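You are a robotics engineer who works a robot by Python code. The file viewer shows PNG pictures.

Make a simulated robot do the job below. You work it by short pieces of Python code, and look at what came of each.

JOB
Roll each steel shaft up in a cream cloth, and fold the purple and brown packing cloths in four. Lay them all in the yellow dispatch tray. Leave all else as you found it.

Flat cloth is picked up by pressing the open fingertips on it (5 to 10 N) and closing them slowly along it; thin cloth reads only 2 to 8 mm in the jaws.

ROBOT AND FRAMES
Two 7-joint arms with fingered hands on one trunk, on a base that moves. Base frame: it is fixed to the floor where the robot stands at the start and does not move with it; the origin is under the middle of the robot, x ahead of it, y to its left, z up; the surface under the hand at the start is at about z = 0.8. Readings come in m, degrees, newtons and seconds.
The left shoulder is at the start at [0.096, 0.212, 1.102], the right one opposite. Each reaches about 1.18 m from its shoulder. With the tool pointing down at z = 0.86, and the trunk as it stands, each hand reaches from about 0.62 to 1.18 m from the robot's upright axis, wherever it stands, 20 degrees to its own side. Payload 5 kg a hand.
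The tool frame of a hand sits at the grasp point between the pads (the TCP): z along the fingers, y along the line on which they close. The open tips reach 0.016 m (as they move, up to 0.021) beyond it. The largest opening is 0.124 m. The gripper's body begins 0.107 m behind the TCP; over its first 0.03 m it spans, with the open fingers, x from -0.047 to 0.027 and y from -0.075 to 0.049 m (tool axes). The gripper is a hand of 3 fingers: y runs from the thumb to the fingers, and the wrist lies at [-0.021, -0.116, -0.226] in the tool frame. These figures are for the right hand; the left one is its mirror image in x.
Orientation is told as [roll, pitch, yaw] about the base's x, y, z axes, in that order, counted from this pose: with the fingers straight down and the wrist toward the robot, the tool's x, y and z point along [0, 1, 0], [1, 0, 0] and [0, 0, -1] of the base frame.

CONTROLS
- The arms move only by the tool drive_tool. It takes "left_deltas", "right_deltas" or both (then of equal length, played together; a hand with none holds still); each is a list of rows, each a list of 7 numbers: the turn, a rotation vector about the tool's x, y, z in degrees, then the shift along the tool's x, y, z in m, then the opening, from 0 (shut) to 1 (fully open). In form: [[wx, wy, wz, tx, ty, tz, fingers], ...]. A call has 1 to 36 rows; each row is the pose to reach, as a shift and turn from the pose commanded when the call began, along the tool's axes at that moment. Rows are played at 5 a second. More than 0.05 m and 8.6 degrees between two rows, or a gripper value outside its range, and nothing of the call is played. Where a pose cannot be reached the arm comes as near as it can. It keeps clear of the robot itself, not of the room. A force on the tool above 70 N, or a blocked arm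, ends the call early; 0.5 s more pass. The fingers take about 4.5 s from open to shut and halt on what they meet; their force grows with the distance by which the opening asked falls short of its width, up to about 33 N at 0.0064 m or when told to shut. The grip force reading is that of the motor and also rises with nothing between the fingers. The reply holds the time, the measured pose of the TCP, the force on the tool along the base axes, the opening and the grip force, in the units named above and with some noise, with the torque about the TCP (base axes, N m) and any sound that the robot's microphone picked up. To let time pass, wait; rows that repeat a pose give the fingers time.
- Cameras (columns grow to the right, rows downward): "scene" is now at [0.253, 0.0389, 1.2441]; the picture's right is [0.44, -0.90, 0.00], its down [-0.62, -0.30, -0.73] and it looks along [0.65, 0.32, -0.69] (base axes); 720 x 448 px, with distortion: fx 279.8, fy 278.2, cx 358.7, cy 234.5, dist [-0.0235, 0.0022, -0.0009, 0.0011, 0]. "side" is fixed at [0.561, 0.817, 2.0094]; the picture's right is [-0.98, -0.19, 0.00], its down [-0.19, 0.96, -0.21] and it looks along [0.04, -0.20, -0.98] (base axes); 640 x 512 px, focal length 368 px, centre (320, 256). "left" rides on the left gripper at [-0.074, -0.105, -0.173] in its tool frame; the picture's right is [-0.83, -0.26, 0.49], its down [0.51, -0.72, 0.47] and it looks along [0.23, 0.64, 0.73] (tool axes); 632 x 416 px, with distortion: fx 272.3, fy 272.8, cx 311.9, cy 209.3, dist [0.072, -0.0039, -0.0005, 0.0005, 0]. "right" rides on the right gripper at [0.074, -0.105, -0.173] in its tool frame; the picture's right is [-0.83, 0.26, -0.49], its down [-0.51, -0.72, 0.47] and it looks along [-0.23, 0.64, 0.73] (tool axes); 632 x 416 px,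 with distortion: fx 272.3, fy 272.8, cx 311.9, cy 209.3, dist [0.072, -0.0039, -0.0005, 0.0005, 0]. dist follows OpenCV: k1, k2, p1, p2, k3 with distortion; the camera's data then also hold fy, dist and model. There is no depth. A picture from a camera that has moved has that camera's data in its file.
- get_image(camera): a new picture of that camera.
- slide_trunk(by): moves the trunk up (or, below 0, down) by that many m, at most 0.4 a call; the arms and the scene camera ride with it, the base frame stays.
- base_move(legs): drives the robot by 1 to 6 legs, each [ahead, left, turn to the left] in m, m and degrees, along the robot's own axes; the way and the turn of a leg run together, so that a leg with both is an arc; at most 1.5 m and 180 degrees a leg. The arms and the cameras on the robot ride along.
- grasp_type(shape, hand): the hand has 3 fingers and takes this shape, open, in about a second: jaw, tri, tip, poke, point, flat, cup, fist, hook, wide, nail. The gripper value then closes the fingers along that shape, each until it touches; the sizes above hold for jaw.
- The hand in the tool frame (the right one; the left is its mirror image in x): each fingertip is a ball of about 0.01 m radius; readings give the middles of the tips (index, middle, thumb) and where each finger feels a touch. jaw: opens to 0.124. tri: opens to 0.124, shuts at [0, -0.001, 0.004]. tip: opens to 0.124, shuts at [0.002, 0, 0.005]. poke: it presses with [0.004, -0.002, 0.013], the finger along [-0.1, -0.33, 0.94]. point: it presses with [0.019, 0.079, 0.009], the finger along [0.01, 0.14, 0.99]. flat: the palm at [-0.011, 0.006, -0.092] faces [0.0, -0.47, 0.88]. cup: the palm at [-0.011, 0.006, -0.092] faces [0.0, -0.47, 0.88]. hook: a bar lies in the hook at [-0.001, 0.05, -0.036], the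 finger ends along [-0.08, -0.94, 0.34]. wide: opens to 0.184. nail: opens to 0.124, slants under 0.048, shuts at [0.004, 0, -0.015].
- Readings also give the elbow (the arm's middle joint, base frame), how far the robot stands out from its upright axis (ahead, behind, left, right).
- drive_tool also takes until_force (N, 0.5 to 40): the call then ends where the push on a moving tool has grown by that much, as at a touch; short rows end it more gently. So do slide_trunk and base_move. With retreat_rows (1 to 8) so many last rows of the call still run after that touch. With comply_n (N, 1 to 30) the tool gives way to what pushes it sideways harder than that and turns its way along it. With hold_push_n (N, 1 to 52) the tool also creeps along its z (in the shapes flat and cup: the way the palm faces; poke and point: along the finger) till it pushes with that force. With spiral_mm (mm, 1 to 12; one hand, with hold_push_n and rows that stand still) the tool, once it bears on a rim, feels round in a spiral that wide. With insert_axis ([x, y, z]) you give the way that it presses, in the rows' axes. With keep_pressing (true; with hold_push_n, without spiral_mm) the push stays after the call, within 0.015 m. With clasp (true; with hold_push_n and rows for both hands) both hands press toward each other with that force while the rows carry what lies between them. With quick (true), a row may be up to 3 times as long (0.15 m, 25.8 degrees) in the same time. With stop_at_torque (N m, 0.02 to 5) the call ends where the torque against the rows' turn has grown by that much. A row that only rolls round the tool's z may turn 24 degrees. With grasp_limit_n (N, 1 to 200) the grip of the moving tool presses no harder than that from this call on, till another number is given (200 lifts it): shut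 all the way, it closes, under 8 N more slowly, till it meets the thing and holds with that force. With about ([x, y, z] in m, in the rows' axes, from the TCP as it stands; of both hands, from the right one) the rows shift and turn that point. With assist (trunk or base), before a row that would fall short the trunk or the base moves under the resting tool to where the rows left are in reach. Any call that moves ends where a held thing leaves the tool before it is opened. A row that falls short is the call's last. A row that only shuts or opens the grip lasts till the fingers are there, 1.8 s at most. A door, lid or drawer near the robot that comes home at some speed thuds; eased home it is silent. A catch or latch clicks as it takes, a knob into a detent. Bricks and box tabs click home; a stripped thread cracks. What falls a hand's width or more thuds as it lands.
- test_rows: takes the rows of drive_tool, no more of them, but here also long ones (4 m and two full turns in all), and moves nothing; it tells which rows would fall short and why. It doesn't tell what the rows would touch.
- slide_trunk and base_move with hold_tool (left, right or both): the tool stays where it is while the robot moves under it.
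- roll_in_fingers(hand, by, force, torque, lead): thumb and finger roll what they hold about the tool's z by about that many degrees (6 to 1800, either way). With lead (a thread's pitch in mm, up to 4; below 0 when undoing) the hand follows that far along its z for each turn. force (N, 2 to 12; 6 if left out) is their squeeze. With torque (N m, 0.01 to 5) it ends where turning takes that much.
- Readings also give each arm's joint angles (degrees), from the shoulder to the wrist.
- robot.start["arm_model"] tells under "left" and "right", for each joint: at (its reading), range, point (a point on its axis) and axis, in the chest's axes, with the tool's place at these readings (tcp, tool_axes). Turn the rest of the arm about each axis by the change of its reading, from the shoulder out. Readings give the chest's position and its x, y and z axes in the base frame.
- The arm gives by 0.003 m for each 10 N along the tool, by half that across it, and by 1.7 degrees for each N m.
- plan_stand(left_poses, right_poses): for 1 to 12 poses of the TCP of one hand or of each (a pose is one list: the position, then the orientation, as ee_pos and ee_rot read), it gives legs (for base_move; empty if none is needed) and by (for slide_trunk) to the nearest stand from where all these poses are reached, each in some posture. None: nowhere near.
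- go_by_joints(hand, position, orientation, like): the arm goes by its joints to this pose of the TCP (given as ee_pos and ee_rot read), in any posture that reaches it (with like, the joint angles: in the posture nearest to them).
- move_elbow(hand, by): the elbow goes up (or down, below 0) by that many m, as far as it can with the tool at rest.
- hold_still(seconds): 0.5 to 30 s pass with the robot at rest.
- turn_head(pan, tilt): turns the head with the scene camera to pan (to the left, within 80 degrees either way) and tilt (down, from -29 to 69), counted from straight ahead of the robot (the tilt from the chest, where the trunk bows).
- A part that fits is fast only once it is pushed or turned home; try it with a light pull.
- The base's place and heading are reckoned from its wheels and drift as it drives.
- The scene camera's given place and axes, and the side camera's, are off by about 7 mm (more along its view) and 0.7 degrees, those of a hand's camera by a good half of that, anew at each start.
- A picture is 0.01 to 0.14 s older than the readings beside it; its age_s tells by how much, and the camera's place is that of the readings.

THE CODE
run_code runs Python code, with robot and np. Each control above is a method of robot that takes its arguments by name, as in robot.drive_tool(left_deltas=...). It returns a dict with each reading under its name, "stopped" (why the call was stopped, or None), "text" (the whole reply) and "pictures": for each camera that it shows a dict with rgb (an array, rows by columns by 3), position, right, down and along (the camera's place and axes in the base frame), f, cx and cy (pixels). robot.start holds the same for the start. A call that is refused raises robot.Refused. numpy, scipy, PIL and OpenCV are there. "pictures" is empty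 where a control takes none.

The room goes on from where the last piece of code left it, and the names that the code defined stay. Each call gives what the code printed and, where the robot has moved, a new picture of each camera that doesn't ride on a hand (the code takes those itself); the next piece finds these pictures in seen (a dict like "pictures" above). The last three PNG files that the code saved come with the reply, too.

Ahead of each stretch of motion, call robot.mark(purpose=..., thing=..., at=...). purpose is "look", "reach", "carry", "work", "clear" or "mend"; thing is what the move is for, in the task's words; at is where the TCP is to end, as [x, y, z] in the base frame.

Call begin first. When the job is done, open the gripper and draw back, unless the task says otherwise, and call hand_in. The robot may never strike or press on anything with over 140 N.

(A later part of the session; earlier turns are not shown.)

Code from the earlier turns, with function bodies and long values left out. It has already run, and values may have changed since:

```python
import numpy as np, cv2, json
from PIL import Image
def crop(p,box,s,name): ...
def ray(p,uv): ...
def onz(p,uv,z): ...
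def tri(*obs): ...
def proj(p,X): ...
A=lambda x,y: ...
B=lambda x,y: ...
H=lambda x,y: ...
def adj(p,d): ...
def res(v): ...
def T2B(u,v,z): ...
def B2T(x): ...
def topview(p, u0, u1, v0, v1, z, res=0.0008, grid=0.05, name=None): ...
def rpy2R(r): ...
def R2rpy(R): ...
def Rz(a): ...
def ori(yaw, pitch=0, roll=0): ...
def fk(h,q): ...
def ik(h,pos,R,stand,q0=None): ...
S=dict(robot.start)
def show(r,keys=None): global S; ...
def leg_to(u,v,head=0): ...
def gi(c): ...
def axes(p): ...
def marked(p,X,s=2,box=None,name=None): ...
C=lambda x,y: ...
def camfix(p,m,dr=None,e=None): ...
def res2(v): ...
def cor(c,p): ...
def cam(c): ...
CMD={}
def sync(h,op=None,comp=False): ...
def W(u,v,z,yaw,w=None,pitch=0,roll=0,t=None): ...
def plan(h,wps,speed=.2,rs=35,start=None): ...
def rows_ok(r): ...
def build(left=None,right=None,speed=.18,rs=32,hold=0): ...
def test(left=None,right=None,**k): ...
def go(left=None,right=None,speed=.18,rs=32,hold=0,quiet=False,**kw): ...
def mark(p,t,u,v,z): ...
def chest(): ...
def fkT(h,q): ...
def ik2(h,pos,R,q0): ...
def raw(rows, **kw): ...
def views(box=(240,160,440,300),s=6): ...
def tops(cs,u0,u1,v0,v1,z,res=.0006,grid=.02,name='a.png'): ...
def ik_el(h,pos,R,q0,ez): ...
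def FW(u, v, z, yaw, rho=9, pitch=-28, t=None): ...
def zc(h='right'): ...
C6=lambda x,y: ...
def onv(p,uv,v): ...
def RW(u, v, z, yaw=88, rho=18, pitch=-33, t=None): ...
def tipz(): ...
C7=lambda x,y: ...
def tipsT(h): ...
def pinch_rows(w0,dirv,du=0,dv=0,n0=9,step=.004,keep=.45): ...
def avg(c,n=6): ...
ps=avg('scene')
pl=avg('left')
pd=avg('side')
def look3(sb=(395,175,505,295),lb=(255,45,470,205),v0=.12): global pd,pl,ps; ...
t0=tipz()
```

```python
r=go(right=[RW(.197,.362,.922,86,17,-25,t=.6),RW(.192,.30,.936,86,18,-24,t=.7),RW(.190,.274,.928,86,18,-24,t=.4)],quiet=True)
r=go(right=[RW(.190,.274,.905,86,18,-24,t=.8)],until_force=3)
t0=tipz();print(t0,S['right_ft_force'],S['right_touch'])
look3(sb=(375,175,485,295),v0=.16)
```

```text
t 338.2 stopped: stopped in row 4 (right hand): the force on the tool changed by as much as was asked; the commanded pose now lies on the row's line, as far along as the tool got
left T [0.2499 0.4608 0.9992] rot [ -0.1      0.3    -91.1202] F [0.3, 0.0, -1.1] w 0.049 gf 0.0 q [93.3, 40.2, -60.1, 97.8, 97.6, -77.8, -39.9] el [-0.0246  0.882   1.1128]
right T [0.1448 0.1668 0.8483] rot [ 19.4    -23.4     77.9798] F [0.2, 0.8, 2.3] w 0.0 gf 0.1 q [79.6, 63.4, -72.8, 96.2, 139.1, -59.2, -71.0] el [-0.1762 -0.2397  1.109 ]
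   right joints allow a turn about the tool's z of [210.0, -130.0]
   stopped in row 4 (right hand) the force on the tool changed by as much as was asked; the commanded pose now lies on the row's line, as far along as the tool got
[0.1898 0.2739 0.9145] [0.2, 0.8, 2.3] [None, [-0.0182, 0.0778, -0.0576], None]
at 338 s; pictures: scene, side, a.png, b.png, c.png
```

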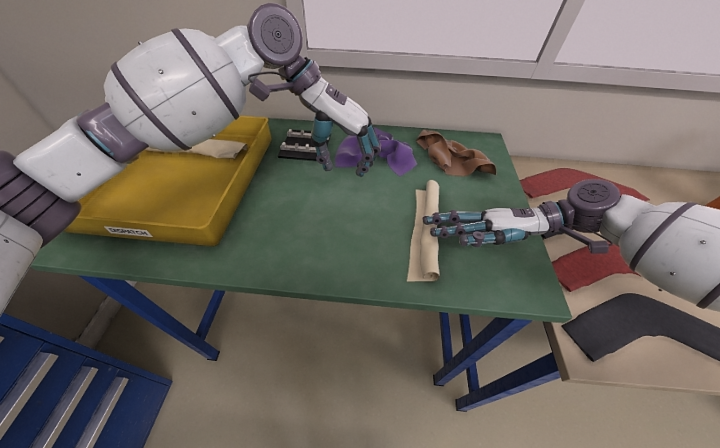

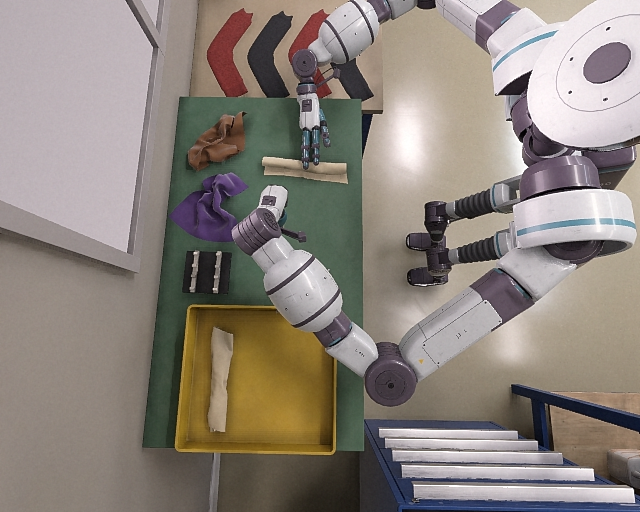

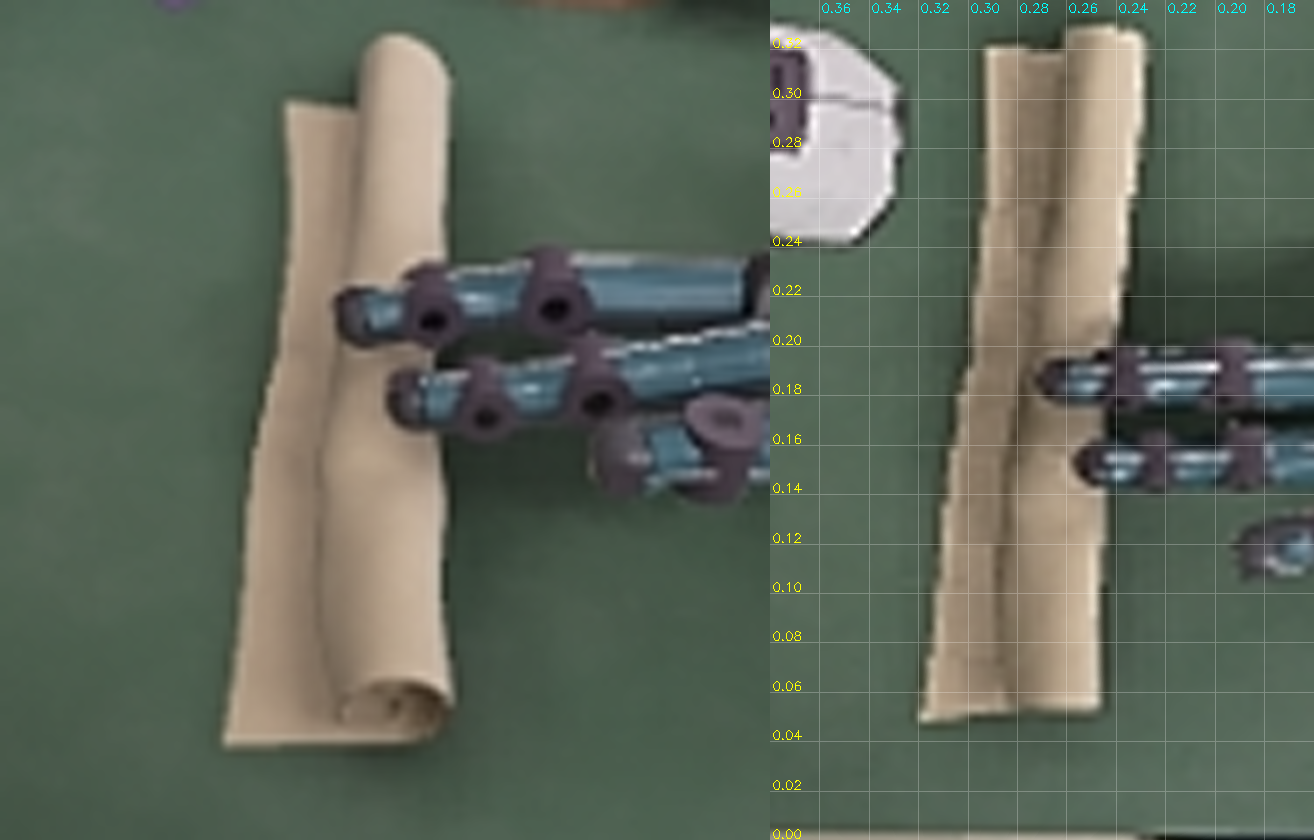

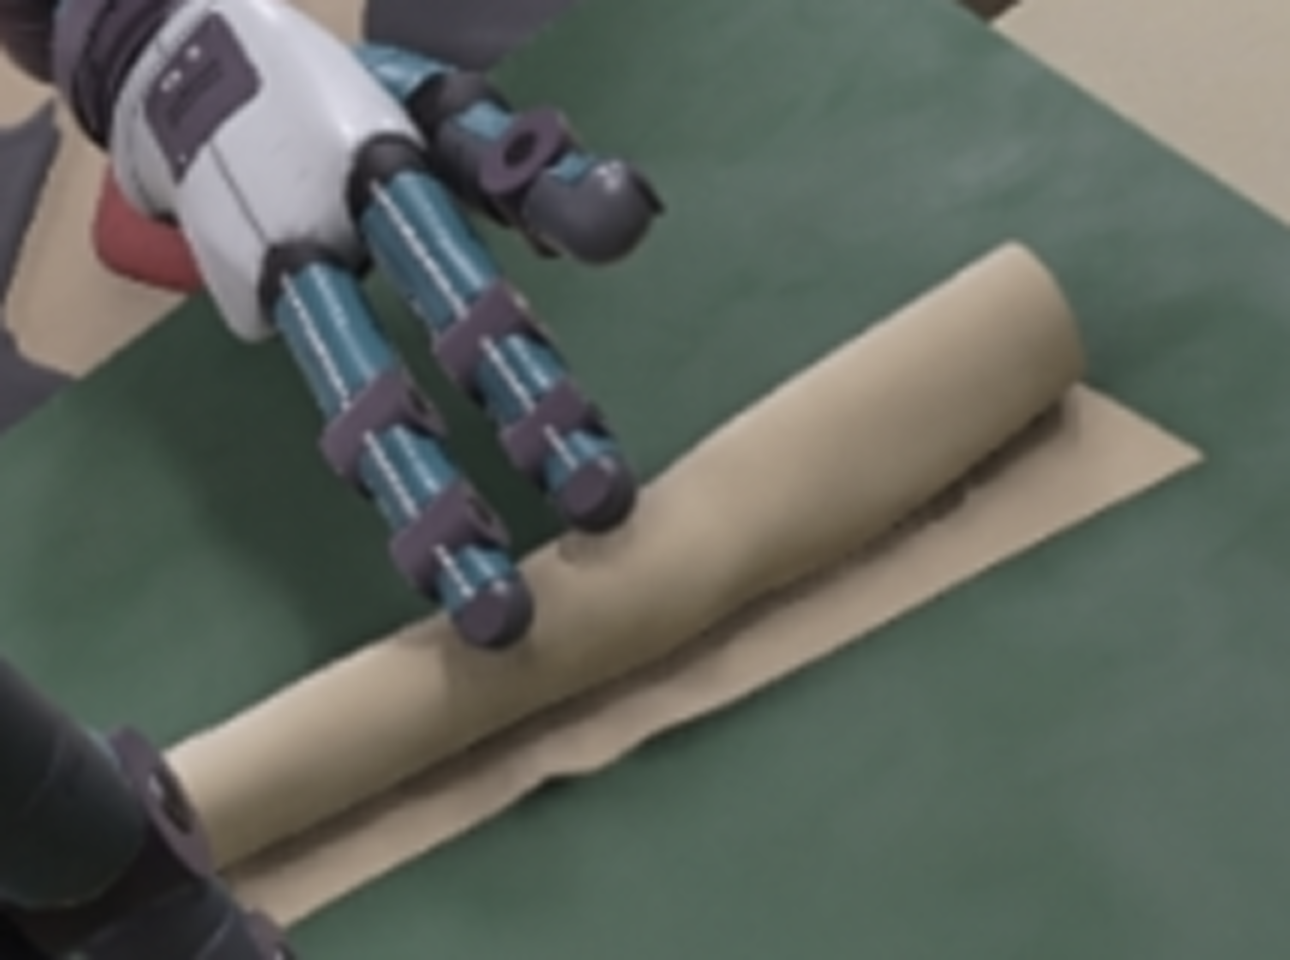

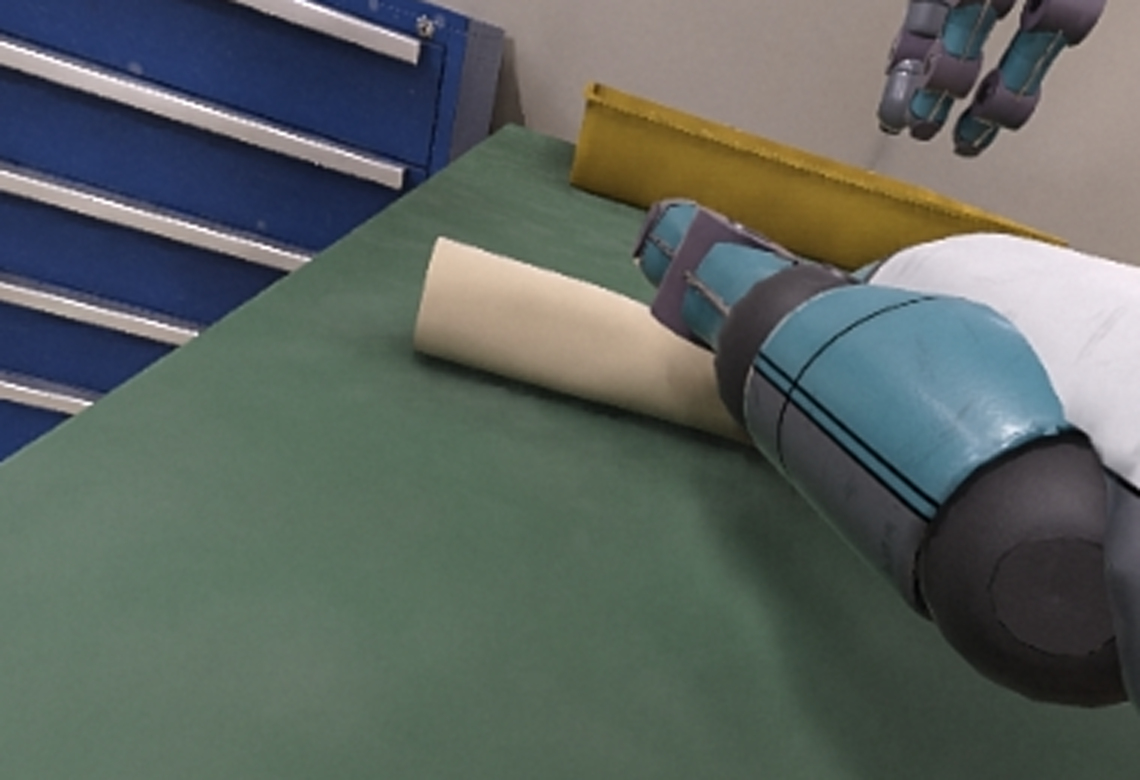

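```python
print(r['text']);print(CMD['right'][2],tipsT('right'))
```

```text
time_s: 338.2
left_ee_pos: [0.7374, 0.5016, 0.9992]
left_ee_rot: [-0.1, 0.3, -81.0]
left_ft_force: [0.3, 0.0, -1.1]
left_ft_torque: [-0.1, 0.06, -0.03]
left_grip_width: 0.049
left_grip_force: 0.0
left_shape: jaw
left_fingertips: [[-0.009, 0.0352, 0.0051], [0.0155, 0.035, 0.0049], [-0.0001, -0.0352, 0.004]]
left_joint angles: [93.3, 40.2, -60.1, 97.8, 97.6, -77.8, -39.9]
left_elbow: [0.3931, 0.868, 1.1128]
right_ee_pos: [0.6855, 0.1937, 0.8483]
right_ee_rot: [19.4, -23.4, 88.1]
right_ft_force: [0.2, 0.8, 2.3]
right_ft_torque: [0.13, -0.01, 0.07]
right_grip_width: 0.0
right_grip_force: 0.1
right_shape: flat
right_fingertips: [[0.0161, 0.1137, -0.023], [-0.0153, 0.1307, -0.025], [0.0511, 0.0698, -0.0582]]
right_joint angles: [79.6, 63.4, -72.8, 96.2, 139.1, -59.2, -71.0]
right_elbow: [0.441, -0.2629, 1.109]
right joints allow a turn about the tool's z of: [210.0, -130.0]
trunk travel left (down, up): [-0.442, 0.122]
robot x, y, heading: [0.0611, 0.3035, 10.7]
stands out: [0.79, 0.26, 0.59, 0.71]
chest position: [0.1101, 0.3102, 1.2568]
chest axes: [[0.8803, 0.1631, -0.4455], [-0.1822, 0.9833, -0.0001], [0.438, 0.0813, 0.8953]]
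head pan, tilt: [5.1, 52.0]
stopped in row 4 (right hand): the force on the tool changed by as much as was asked; the commanded pose now lies on the row's line, as far along as the tool got
1.0 [[0.1569 0.26   0.9183]
 [0.1904 0.2722 0.9172]
 [0.1239 0.2076 0.942 ]]
at 338 s; pictures: none, as the robot has not moved
```

```python
t0=tipz()
r=go(right=[RW(t0[0],t0[1]+.001,t0[2]-.002,86,18,-24,t=.6),RW(t0[0]+.008,t0[1]+.098,t0[2]-.009,85,18,-25,t=3.0)],hold_push_n=9)
print(tipsT('right'))
mark('clear','steel shaft rolled in cream cloth',0.15,0.08,1.0)
t0=tipz()
r=go(right=[RW(t0[0],t0[1],t0[2]+.03,85,17,-23,t=.8),RW(t0[0]-.005,t0[1]-.04,.975,86,12,-15,t=.7),W(.15,.08,1.0,88,.124,t=1.2)])
look3(sb=(355,175,465,295),v0=.20)
```

```text
t 342.3 stopped: None
left T [0.2499 0.4608 0.9994] rot [ -0.1      0.3    -91.1202] F [0.0, -0.3, -1.1] w 0.049 gf 0.1 q [93.3, 40.2, -60.1, 97.8, 97.6, -77.8, -39.9] el [-0.0246  0.882   1.1128]
right T [0.1505 0.2664 0.8353] rot [ 19.5    -24.4     76.3798] F [1.8, 0.5, 7.3] w 0.0 gf 0.1 q [78.3, 56.3, -72.5, 99.3, 132.9, -50.3, -63.4] el [-0.1419 -0.2063  1.075 ]
   right joints allow a turn about the tool's z of [40.0, -140.0]
[[0.1676 0.3598 0.9148]
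 [0.1974 0.3696 0.9037]
 [0.1306 0.306  0.9296]]
t 345.7 stopped: None
left T [0.2497 0.4604 0.9993] rot [ -0.1      0.3    -91.1202] F [0.1, -0.1, -0.8] w 0.049 gf 0.1 q [93.3, 40.2, -60.1, 97.8, 97.6, -77.7, -40.0] el [-0.0246  0.882   1.1128]
right T [0.1468 0.0789 0.999 ] rot [ 0.     -0.5    87.7798] F [0.5, 0.7, -0.4] w 0.0 gf 0.1 q [98.6, 72.9, -72.0, 110.3, 115.8, -69.7, -55.8] el [-0.2109 -0.2754  1.2061]
   right joints allow a turn about the tool's z of [190.0, -140.0]
at 346 s; pictures: scene, side, a.png, b.png, c.png
```

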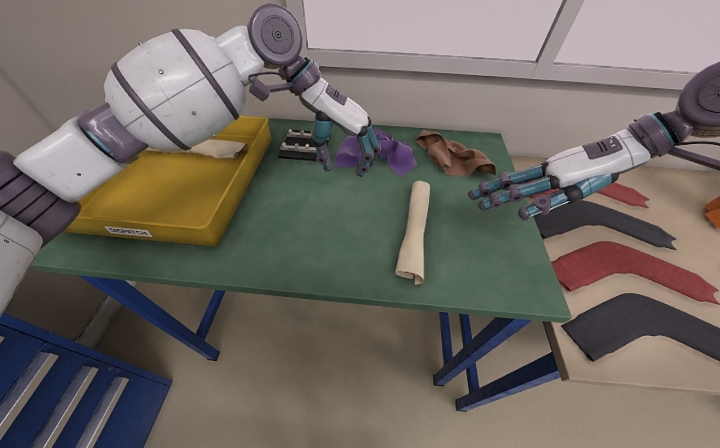

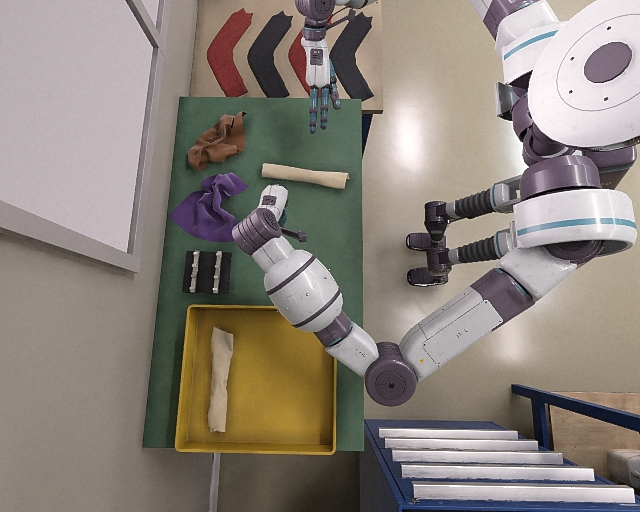

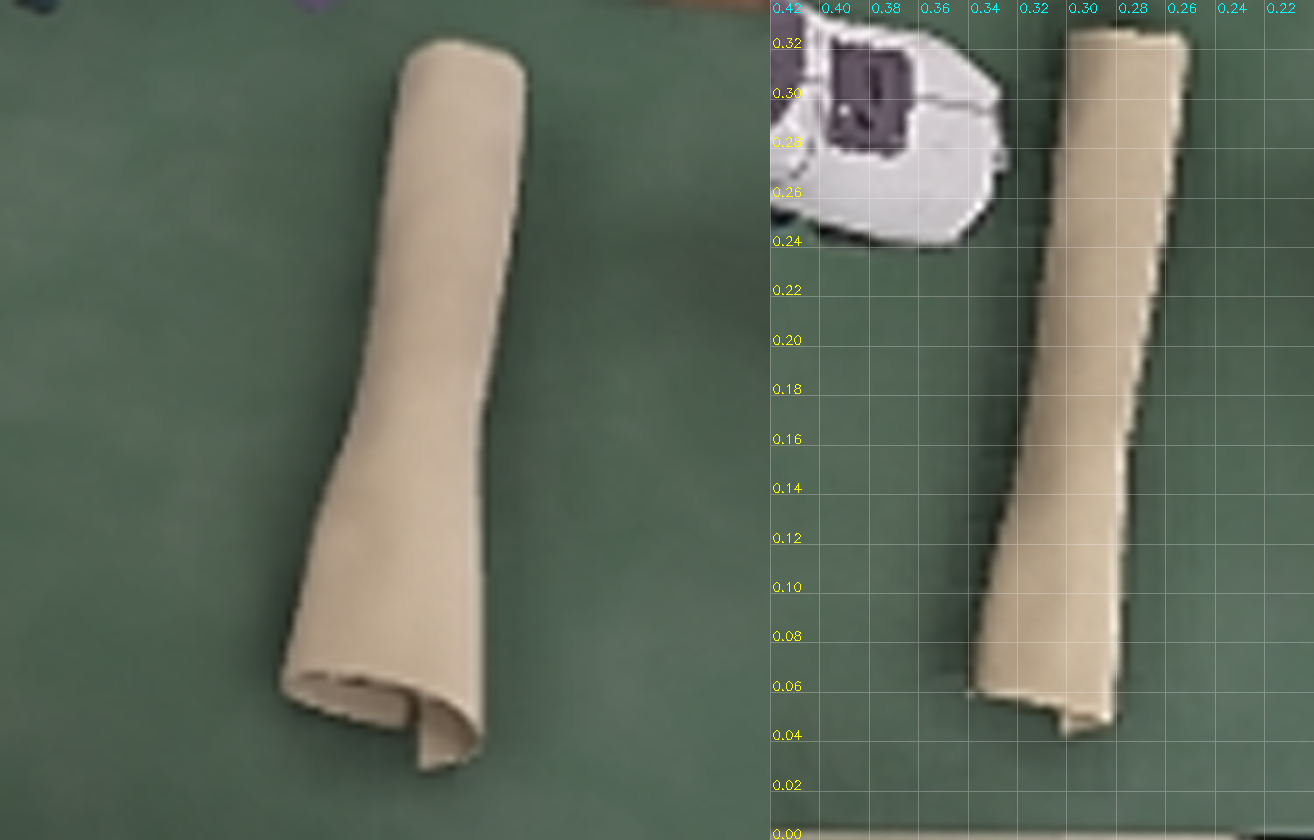

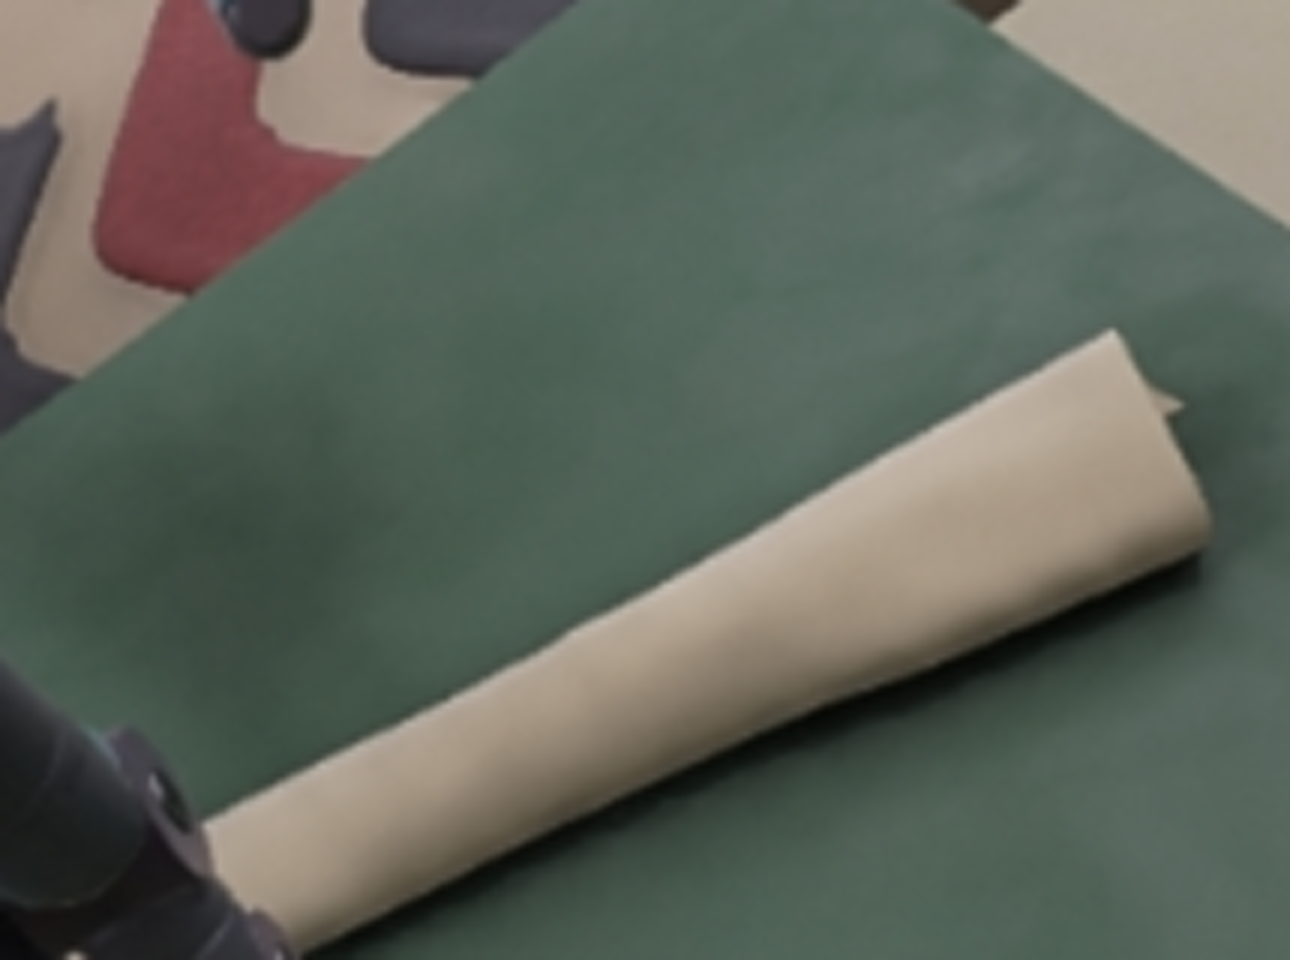

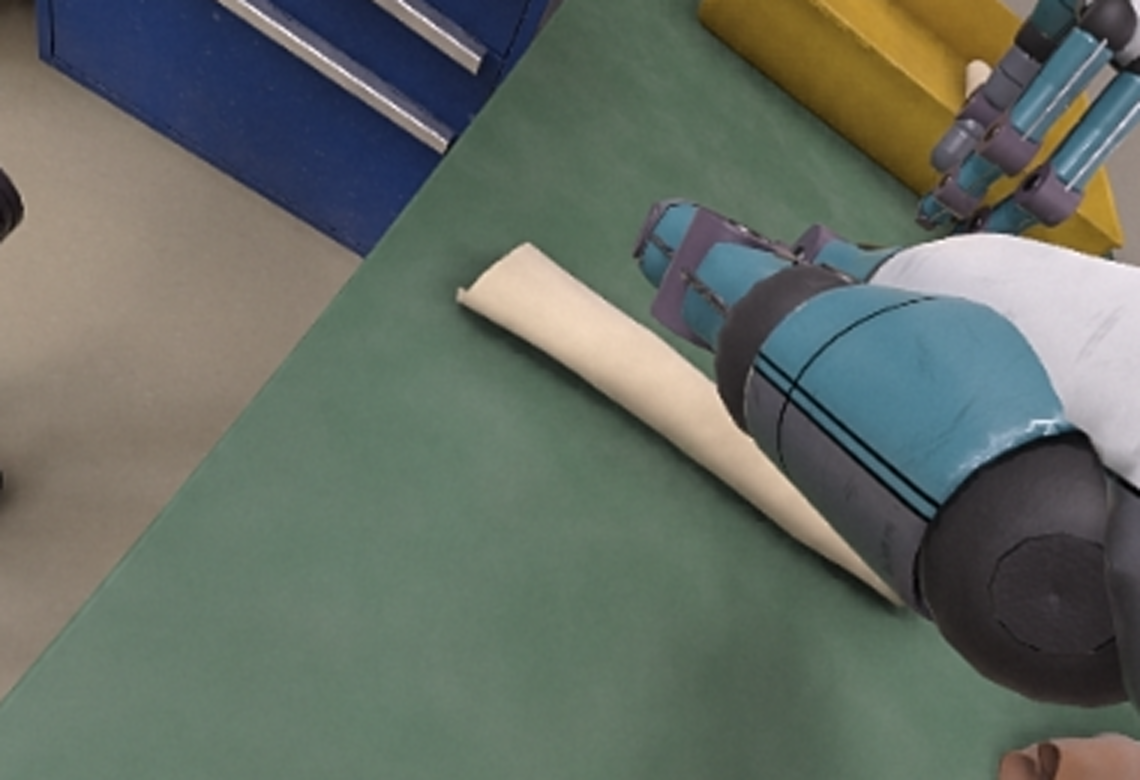

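```python
mark('reach','second shaft rolled in cream cloth',0.193,0.296,0.896)
r=go(left=[W(.20,.315,.965,-96,.062,t=1.2),W(.193,.296,.906,-97,.062,t=1.0)],quiet=True)
r=go(left=[W(.193,.296,.892,-97,.062,t=.7)],until_force=3)
pl=cam('left');Image.fromarray(topview(pl,.0,.34,.20,.40,.897,.0004,.02)).save('a.png')
marked(cam('scene'),None,7,(355,175,465,295),'b.png')
print(tipsT('left'))
```

```text
t 349.6 stopped: stopped in row 4 (left hand): the force on the tool changed by as much as was asked; the commanded pose now lies on the row's line, as far along as the tool got
left T [0.1925 0.2968 0.8981] rot [ -0.3     -0.1    -96.9202] F [0.1, -0.1, -0.4] w 0.0612 gf 0.1 q [88.3, 27.4, -68.2, 99.0, 86.9, -69.9, -34.4] el [0.0083 0.788  1.053 ]
right T [0.1479 0.079  0.9987] rot [ 0.2    -0.4    87.6798] F [-0.2, 0.6, 0.1] w 0.0 gf 0.1 q [98.7, 72.8, -72.1, 110.1, 115.7, -69.9, -55.7] el [-0.2098 -0.2745  1.2058]
   left_touch [None, [0.0212, 0.0379, 0.0163], None]
   left joints allow a turn about the tool's z of [150.0, -170.0]
   stopped in row 4 (left hand) the force on the tool changed by as much as was asked; the commanded pose now lies on the row's line, as far along as the tool got
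[[0.1783 0.2584 0.8931]
 [0.203  0.2553 0.8931]
 [0.1974 0.3386 0.8945]]
at 350 s; pictures: scene, side, a.png, b.png
```

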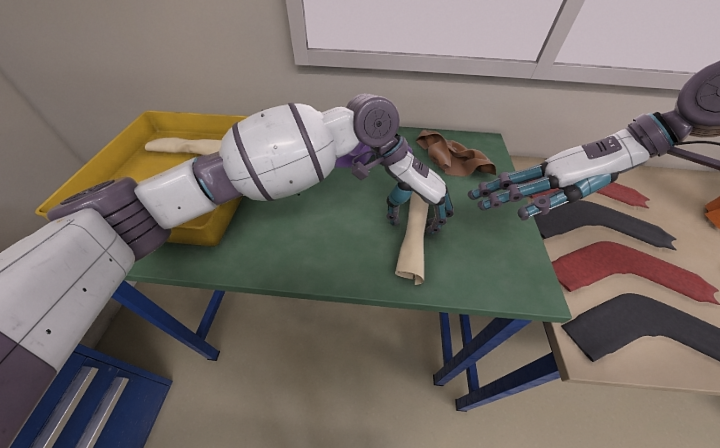

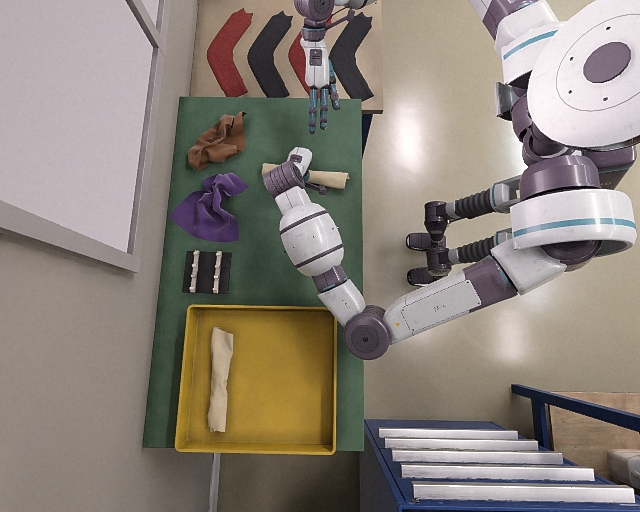

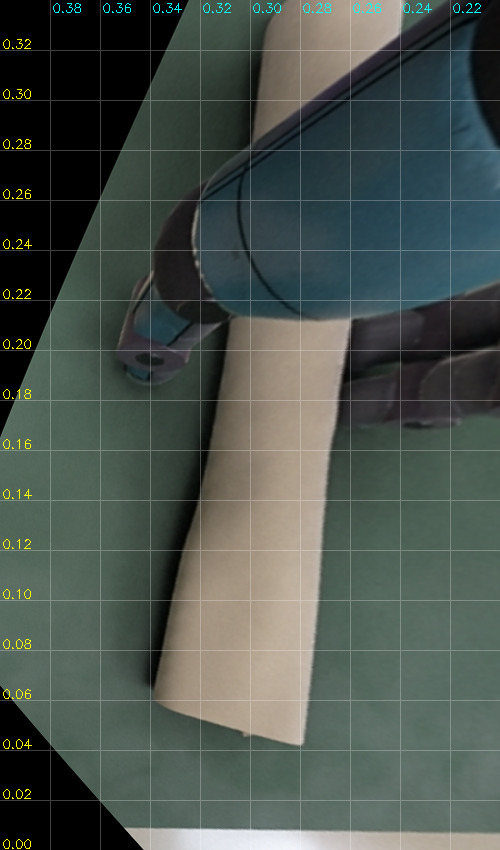

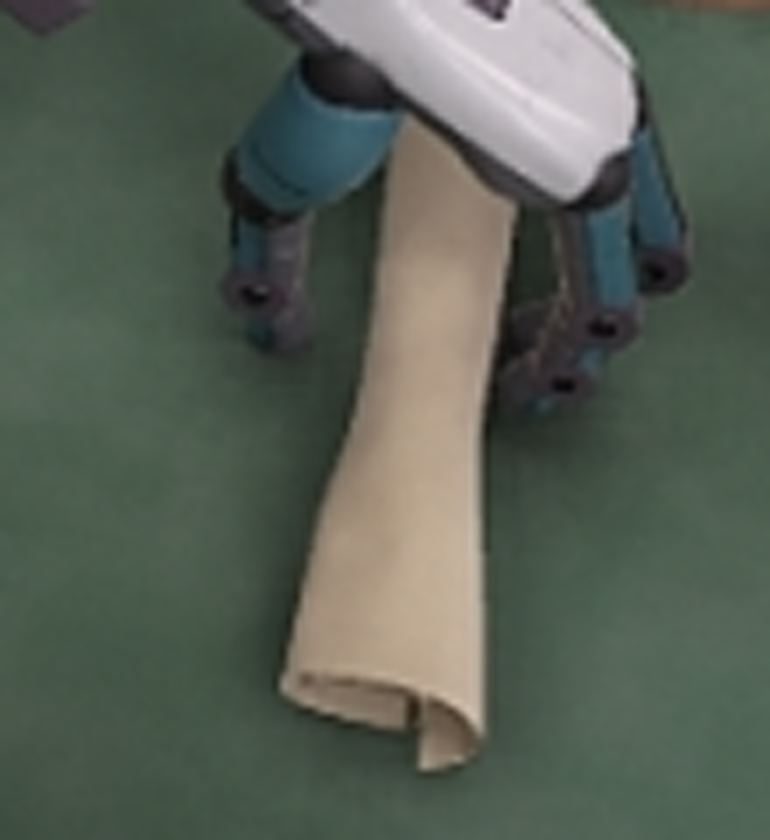

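```python
r=raw({'left':[(0,-.002,0,w) for w in (.056,.048,.040,.032,.024,.016,.008,0,0,0,0)]},hold_push_n=3)
print(S['left_touch'],S['left_fingertips'],S['left_ft_torque'])
if r['stopped'] is None:
    mark('carry','second shaft rolled in cream cloth',0.365,0.925,0.902)
    p=B2T(CMD['left'][0])
    r=go(left=[W(p[0],p[1],.927,-97,0,t=1.4)],hold=2)
    print(S['left_touch'],S['left_fingertips'],S['left_ft_torque'])
views(box=(300,120,520,300),s=5)
```

```text
t 352.4 stopped: None
left T [0.1921 0.2947 0.8983] rot [  0.1      0.2    -96.9202] F [-0.1, -1.7, 3.5] w 0.0274 gf 33.6 q [88.4, 27.2, -68.3, 99.1, 86.4, -69.9, -34.2] el [0.0088 0.7857 1.053 ]
right T [0.1475 0.0789 0.9989] rot [ 0.2    -0.4    87.6798] F [-0.1, 1.1, -0.1] w 0.0 gf 0.0 q [98.7, 72.8, -72.1, 110.1, 115.7, -69.9, -55.7] el [-0.2098 -0.2745  1.2058]
   left_mean force [-0.15, -1.55, 3.35]
   left_touch [[-0.0119, 0.021, 0.0109], None, [-0.0002, -0.0126, 0.002]]
   right_mean force [-0.03, 0.79, 0.02]
   left joints allow a turn about the tool's z of [150.0, -160.0]
[[-0.0119, 0.021, 0.0109], None, [-0.0002, -0.0126, 0.002]] [[-0.0089, 0.0234, 0.0048], [0.0157, 0.0262, 0.005], [0.0002, -0.0222, 0.0027]] [-0.08, 0.04, -0.07]
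t 354.3 stopped: None
left T [0.1931 0.2953 0.9259] rot [  0.       0.4    -96.9202] F [0.3, -0.1, -6.9] w 0.0247 gf 33.0 q [90.0, 27.1, -67.1, 99.9, 87.5, -71.8, -32.6] el [0.015  0.7856 1.0649]
right T [0.1483 0.079  0.9986] rot [ 0.2    -0.4    87.6798] F [-0.1, 0.7, 0.0] w 0.0 gf 0.0 q [98.7, 72.8, -72.1, 110.1, 115.7, -69.9, -55.7] el [-0.2098 -0.2745  1.2058]
   left_mean force [0.25, -0.16, -6.85]
   left_touch [[-0.0085, 0.0146, 0.0035], None, [-0.0012, -0.0123, 0.0042]]
   right_mean force [-0.09, 0.76, -0.06]
   left joints allow a turn about the tool's z of [150.0, -180.0]
[[-0.0085, 0.0146, 0.0035], None, [-0.0012, -0.0123, 0.0042]] [[-0.0089, 0.0234, 0.0048], [0.0154, 0.0235, 0.0052], [-0.0009, -0.023, 0.0032]] [-0.03, 0.11, -0.05]
at 355 s; pictures: scene, side, a.png, b.png, c.png
```

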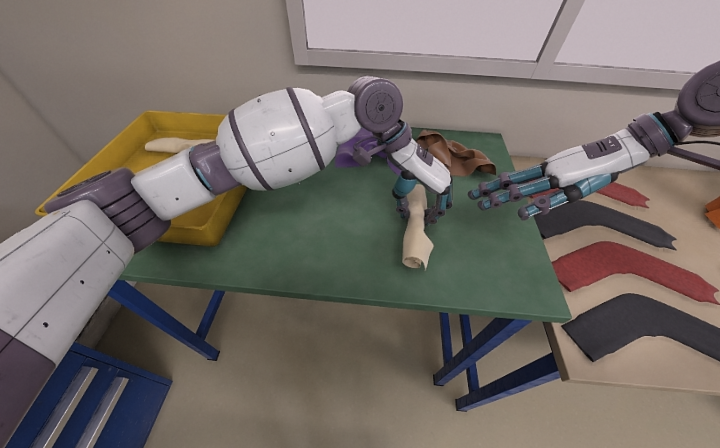

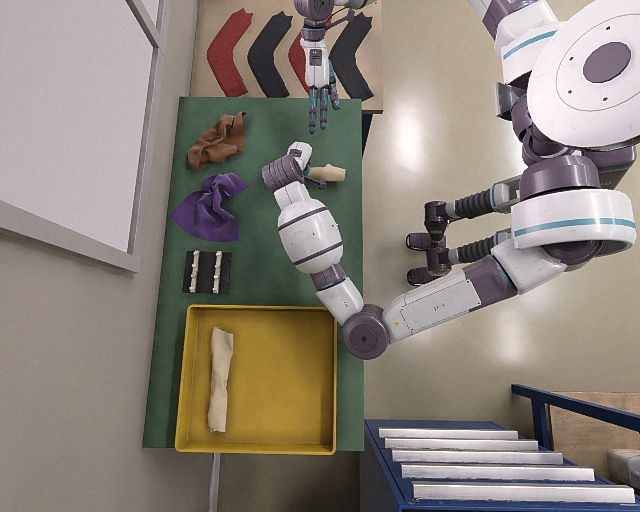

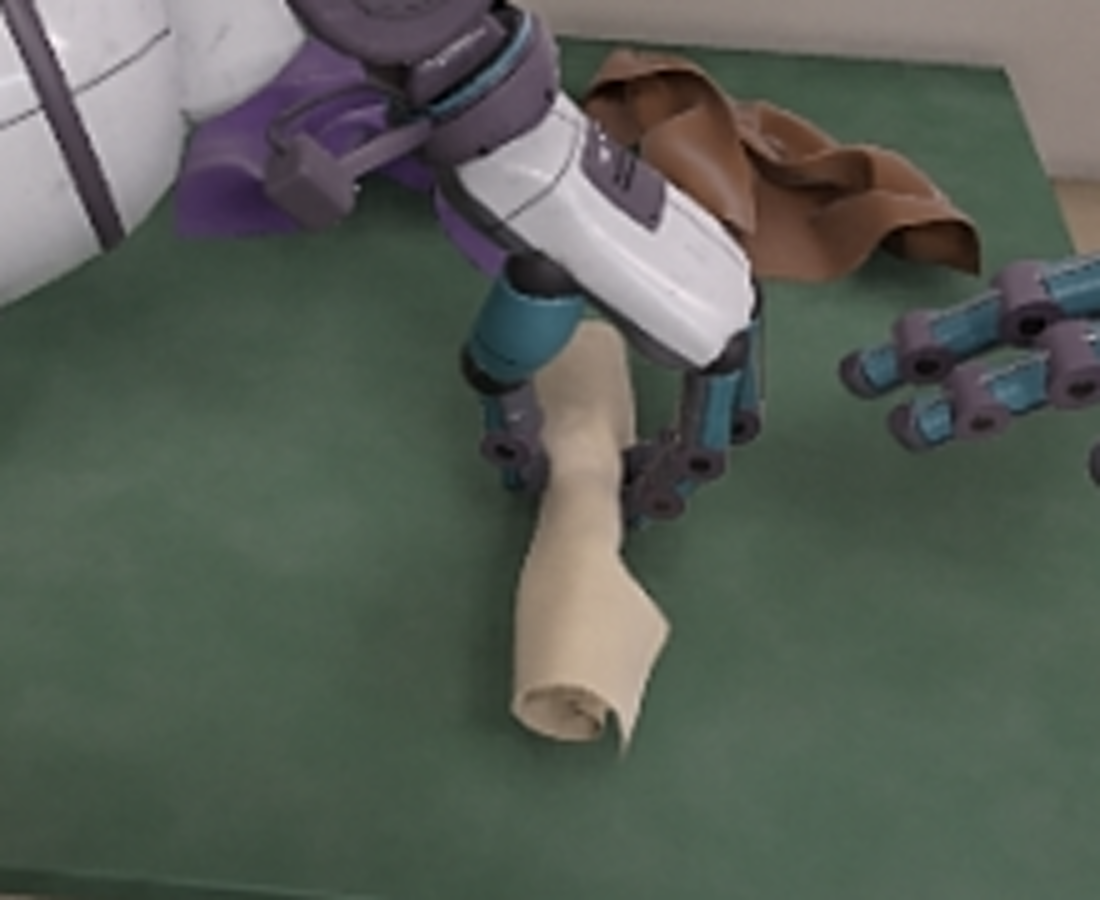

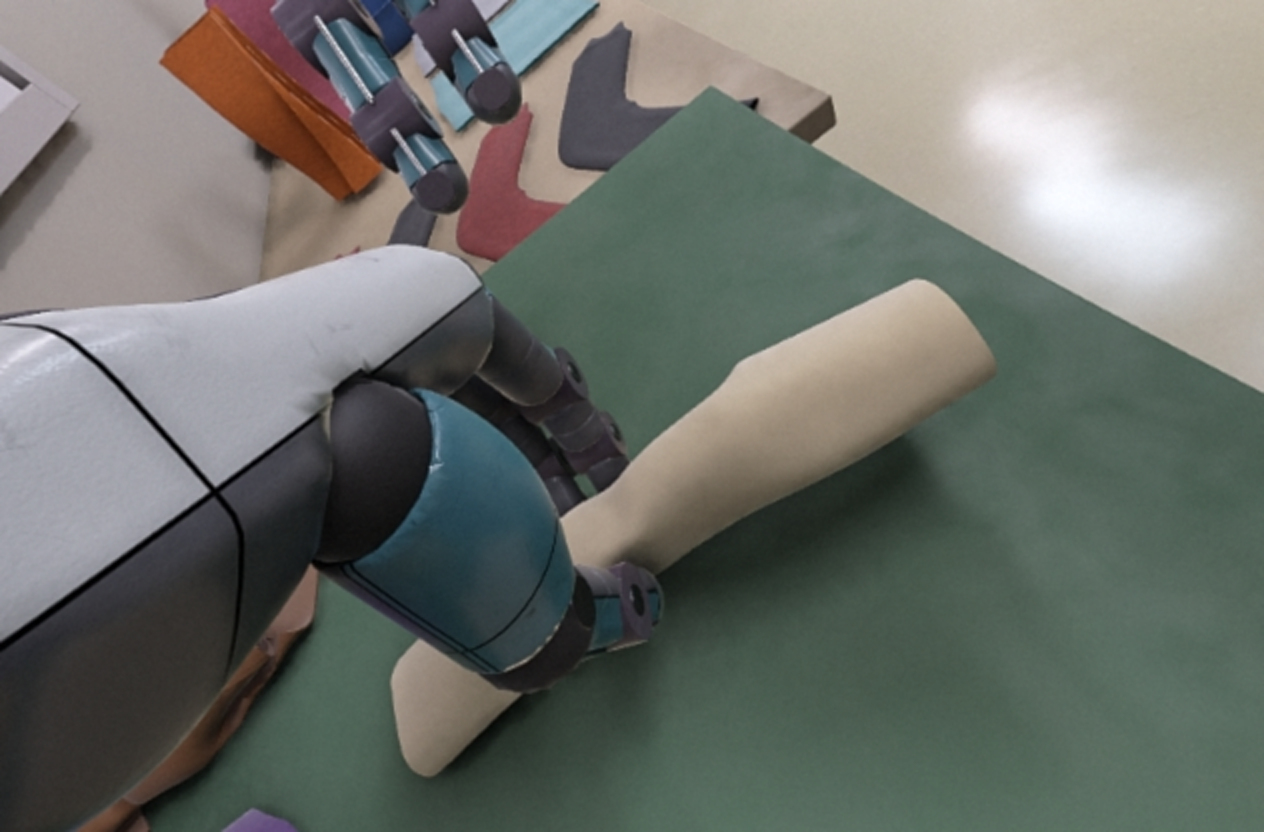

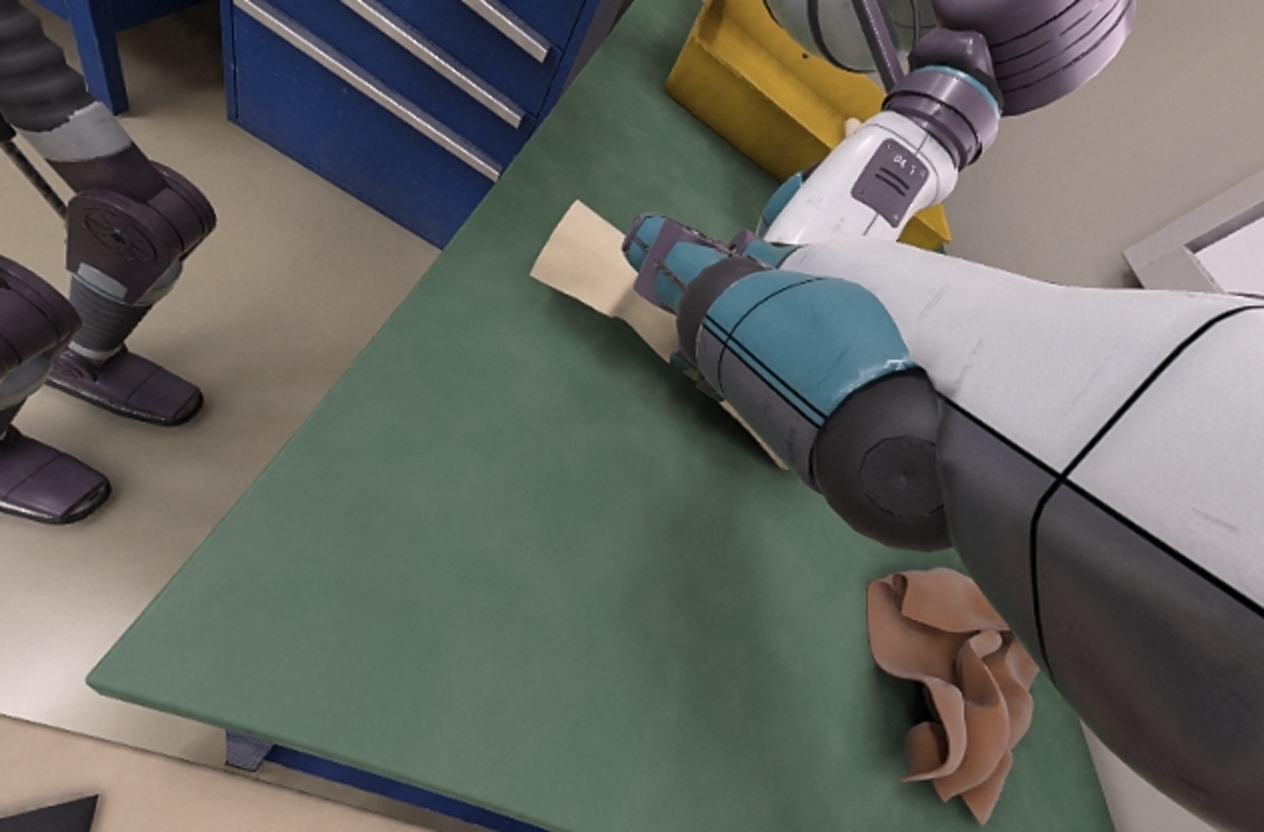

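```python
ps=cam('scene');pl=cam('left');pr=cam('right');pd=cam('side')
print(B2T(tri((ps,(412,262.4)),(pl,(478,166)),(pd,(344.5,174)))[0]),tri((ps,(412,262.4)),(pl,(478,166)),(pd,(344.5,174)))[1])
P=np.array(S['left_ee_pos']);R=rpy2R(S['left_ee_rot'])
ims=[]
for tilt in (0,8,16):
    d=np.cos(np.radians(tilt))*R[:,0]+np.sin(np.radians(tilt))*R[:,2]
    X=[P+R@np.array([0,0,.004])+d*s for s in np.arange(-.14,.141,.02)]
    ims.append(np.vstack([marked(pl,X,1.5,(170,110,520,410)),marked(ps,X,525/100,(370,170,470,280))[:,:525]]))
Image.fromarray(np.hstack(ims)).save('a.png')
```

```text
[0.0596 0.3095 0.9384] [0.001260900460488441, 0.0019604142395685227, 0.0032191301072927525]
at 355 s; pictures: a.png
```

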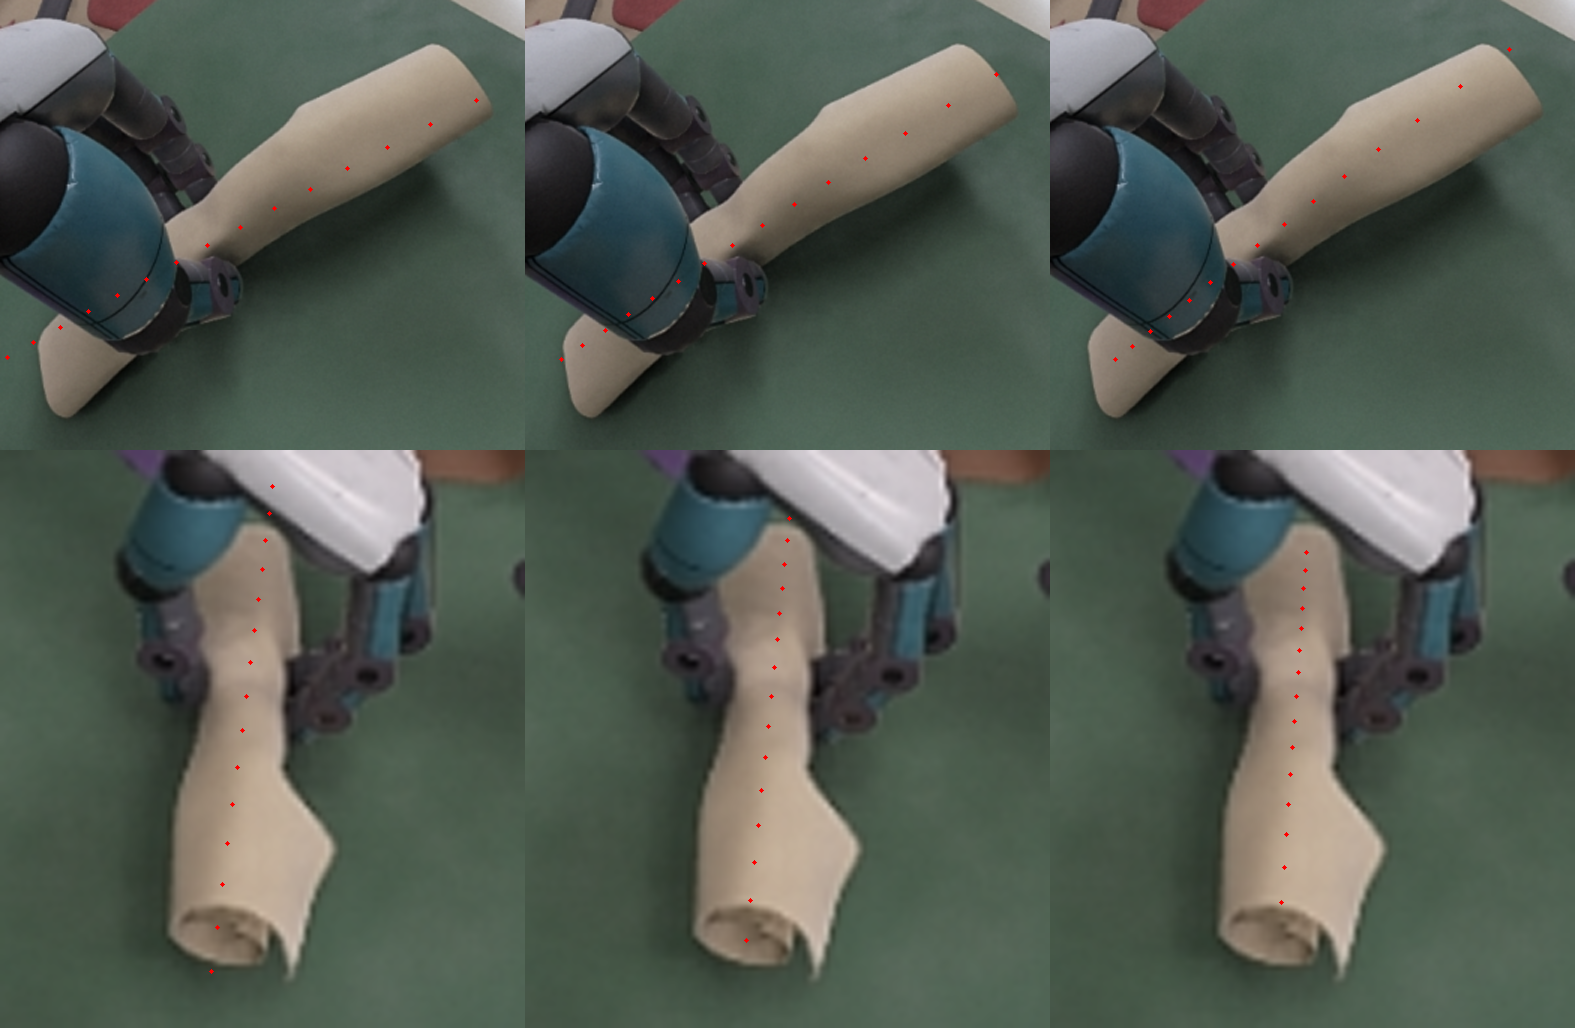

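```python
mark('mend','second shaft rolled in cream cloth',0.204,0.283,0.898)
r=go(left=[W(.1925,.290,.910,-97,0,t=.8),W(.1915,.283,.8995,-97,0,t=.9),W(.1915,.283,.900,-97,.034,t=.6),W(.1915,.283,.901,-97,.054,t=.6),W(.2035,.2815,.901,-97,.054,t=.6)],quiet=True)
print(r['stopped'])
r=go(left=[W(.2035,.2815,.893,-97,.054,t=.5)],until_force=3)
pl=cam('left');Image.fromarray(topview(pl,.0,.34,.20,.40,.897,.0004,.02)).save('a.png')
marked(cam('scene'),None,7,(355,175,465,295),'b.png')
print(tipsT('left'))
```

```text
None
t 360.6 stopped: stopped in row 3 (left hand): the force on the tool changed by as much as was asked; the commanded pose now lies on the row's line, as far along as the tool got
left T [0.204  0.282  0.8981] rot [ -0.2      0.2    -96.9202] F [0.0, 0.1, -0.3] w 0.0542 gf 0.1 q [88.5, 25.0, -67.7, 96.3, 86.2, -70.7, -34.9] el [0.0162 0.7692 1.0509]
right T [0.1479 0.079  0.9987] rot [ 0.2    -0.4    87.6798] F [-0.2, 0.9, 0.0] w 0.0 gf 0.0 q [98.7, 72.8, -72.1, 110.1, 115.7, -69.9, -55.7] el [-0.2098 -0.2745  1.2058]
   left joints allow a turn about the tool's z of [150.0, -150.0]
   stopped in row 3 (left hand) the force on the tool changed by as much as was asked; the commanded pose now lies on the row's line, as far along as the tool got
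[[0.1912 0.2465 0.8931]
 [0.2156 0.2442 0.8927]
 [0.2084 0.3184 0.8955]]
at 361 s; pictures: scene, side, a.png, b.png
```

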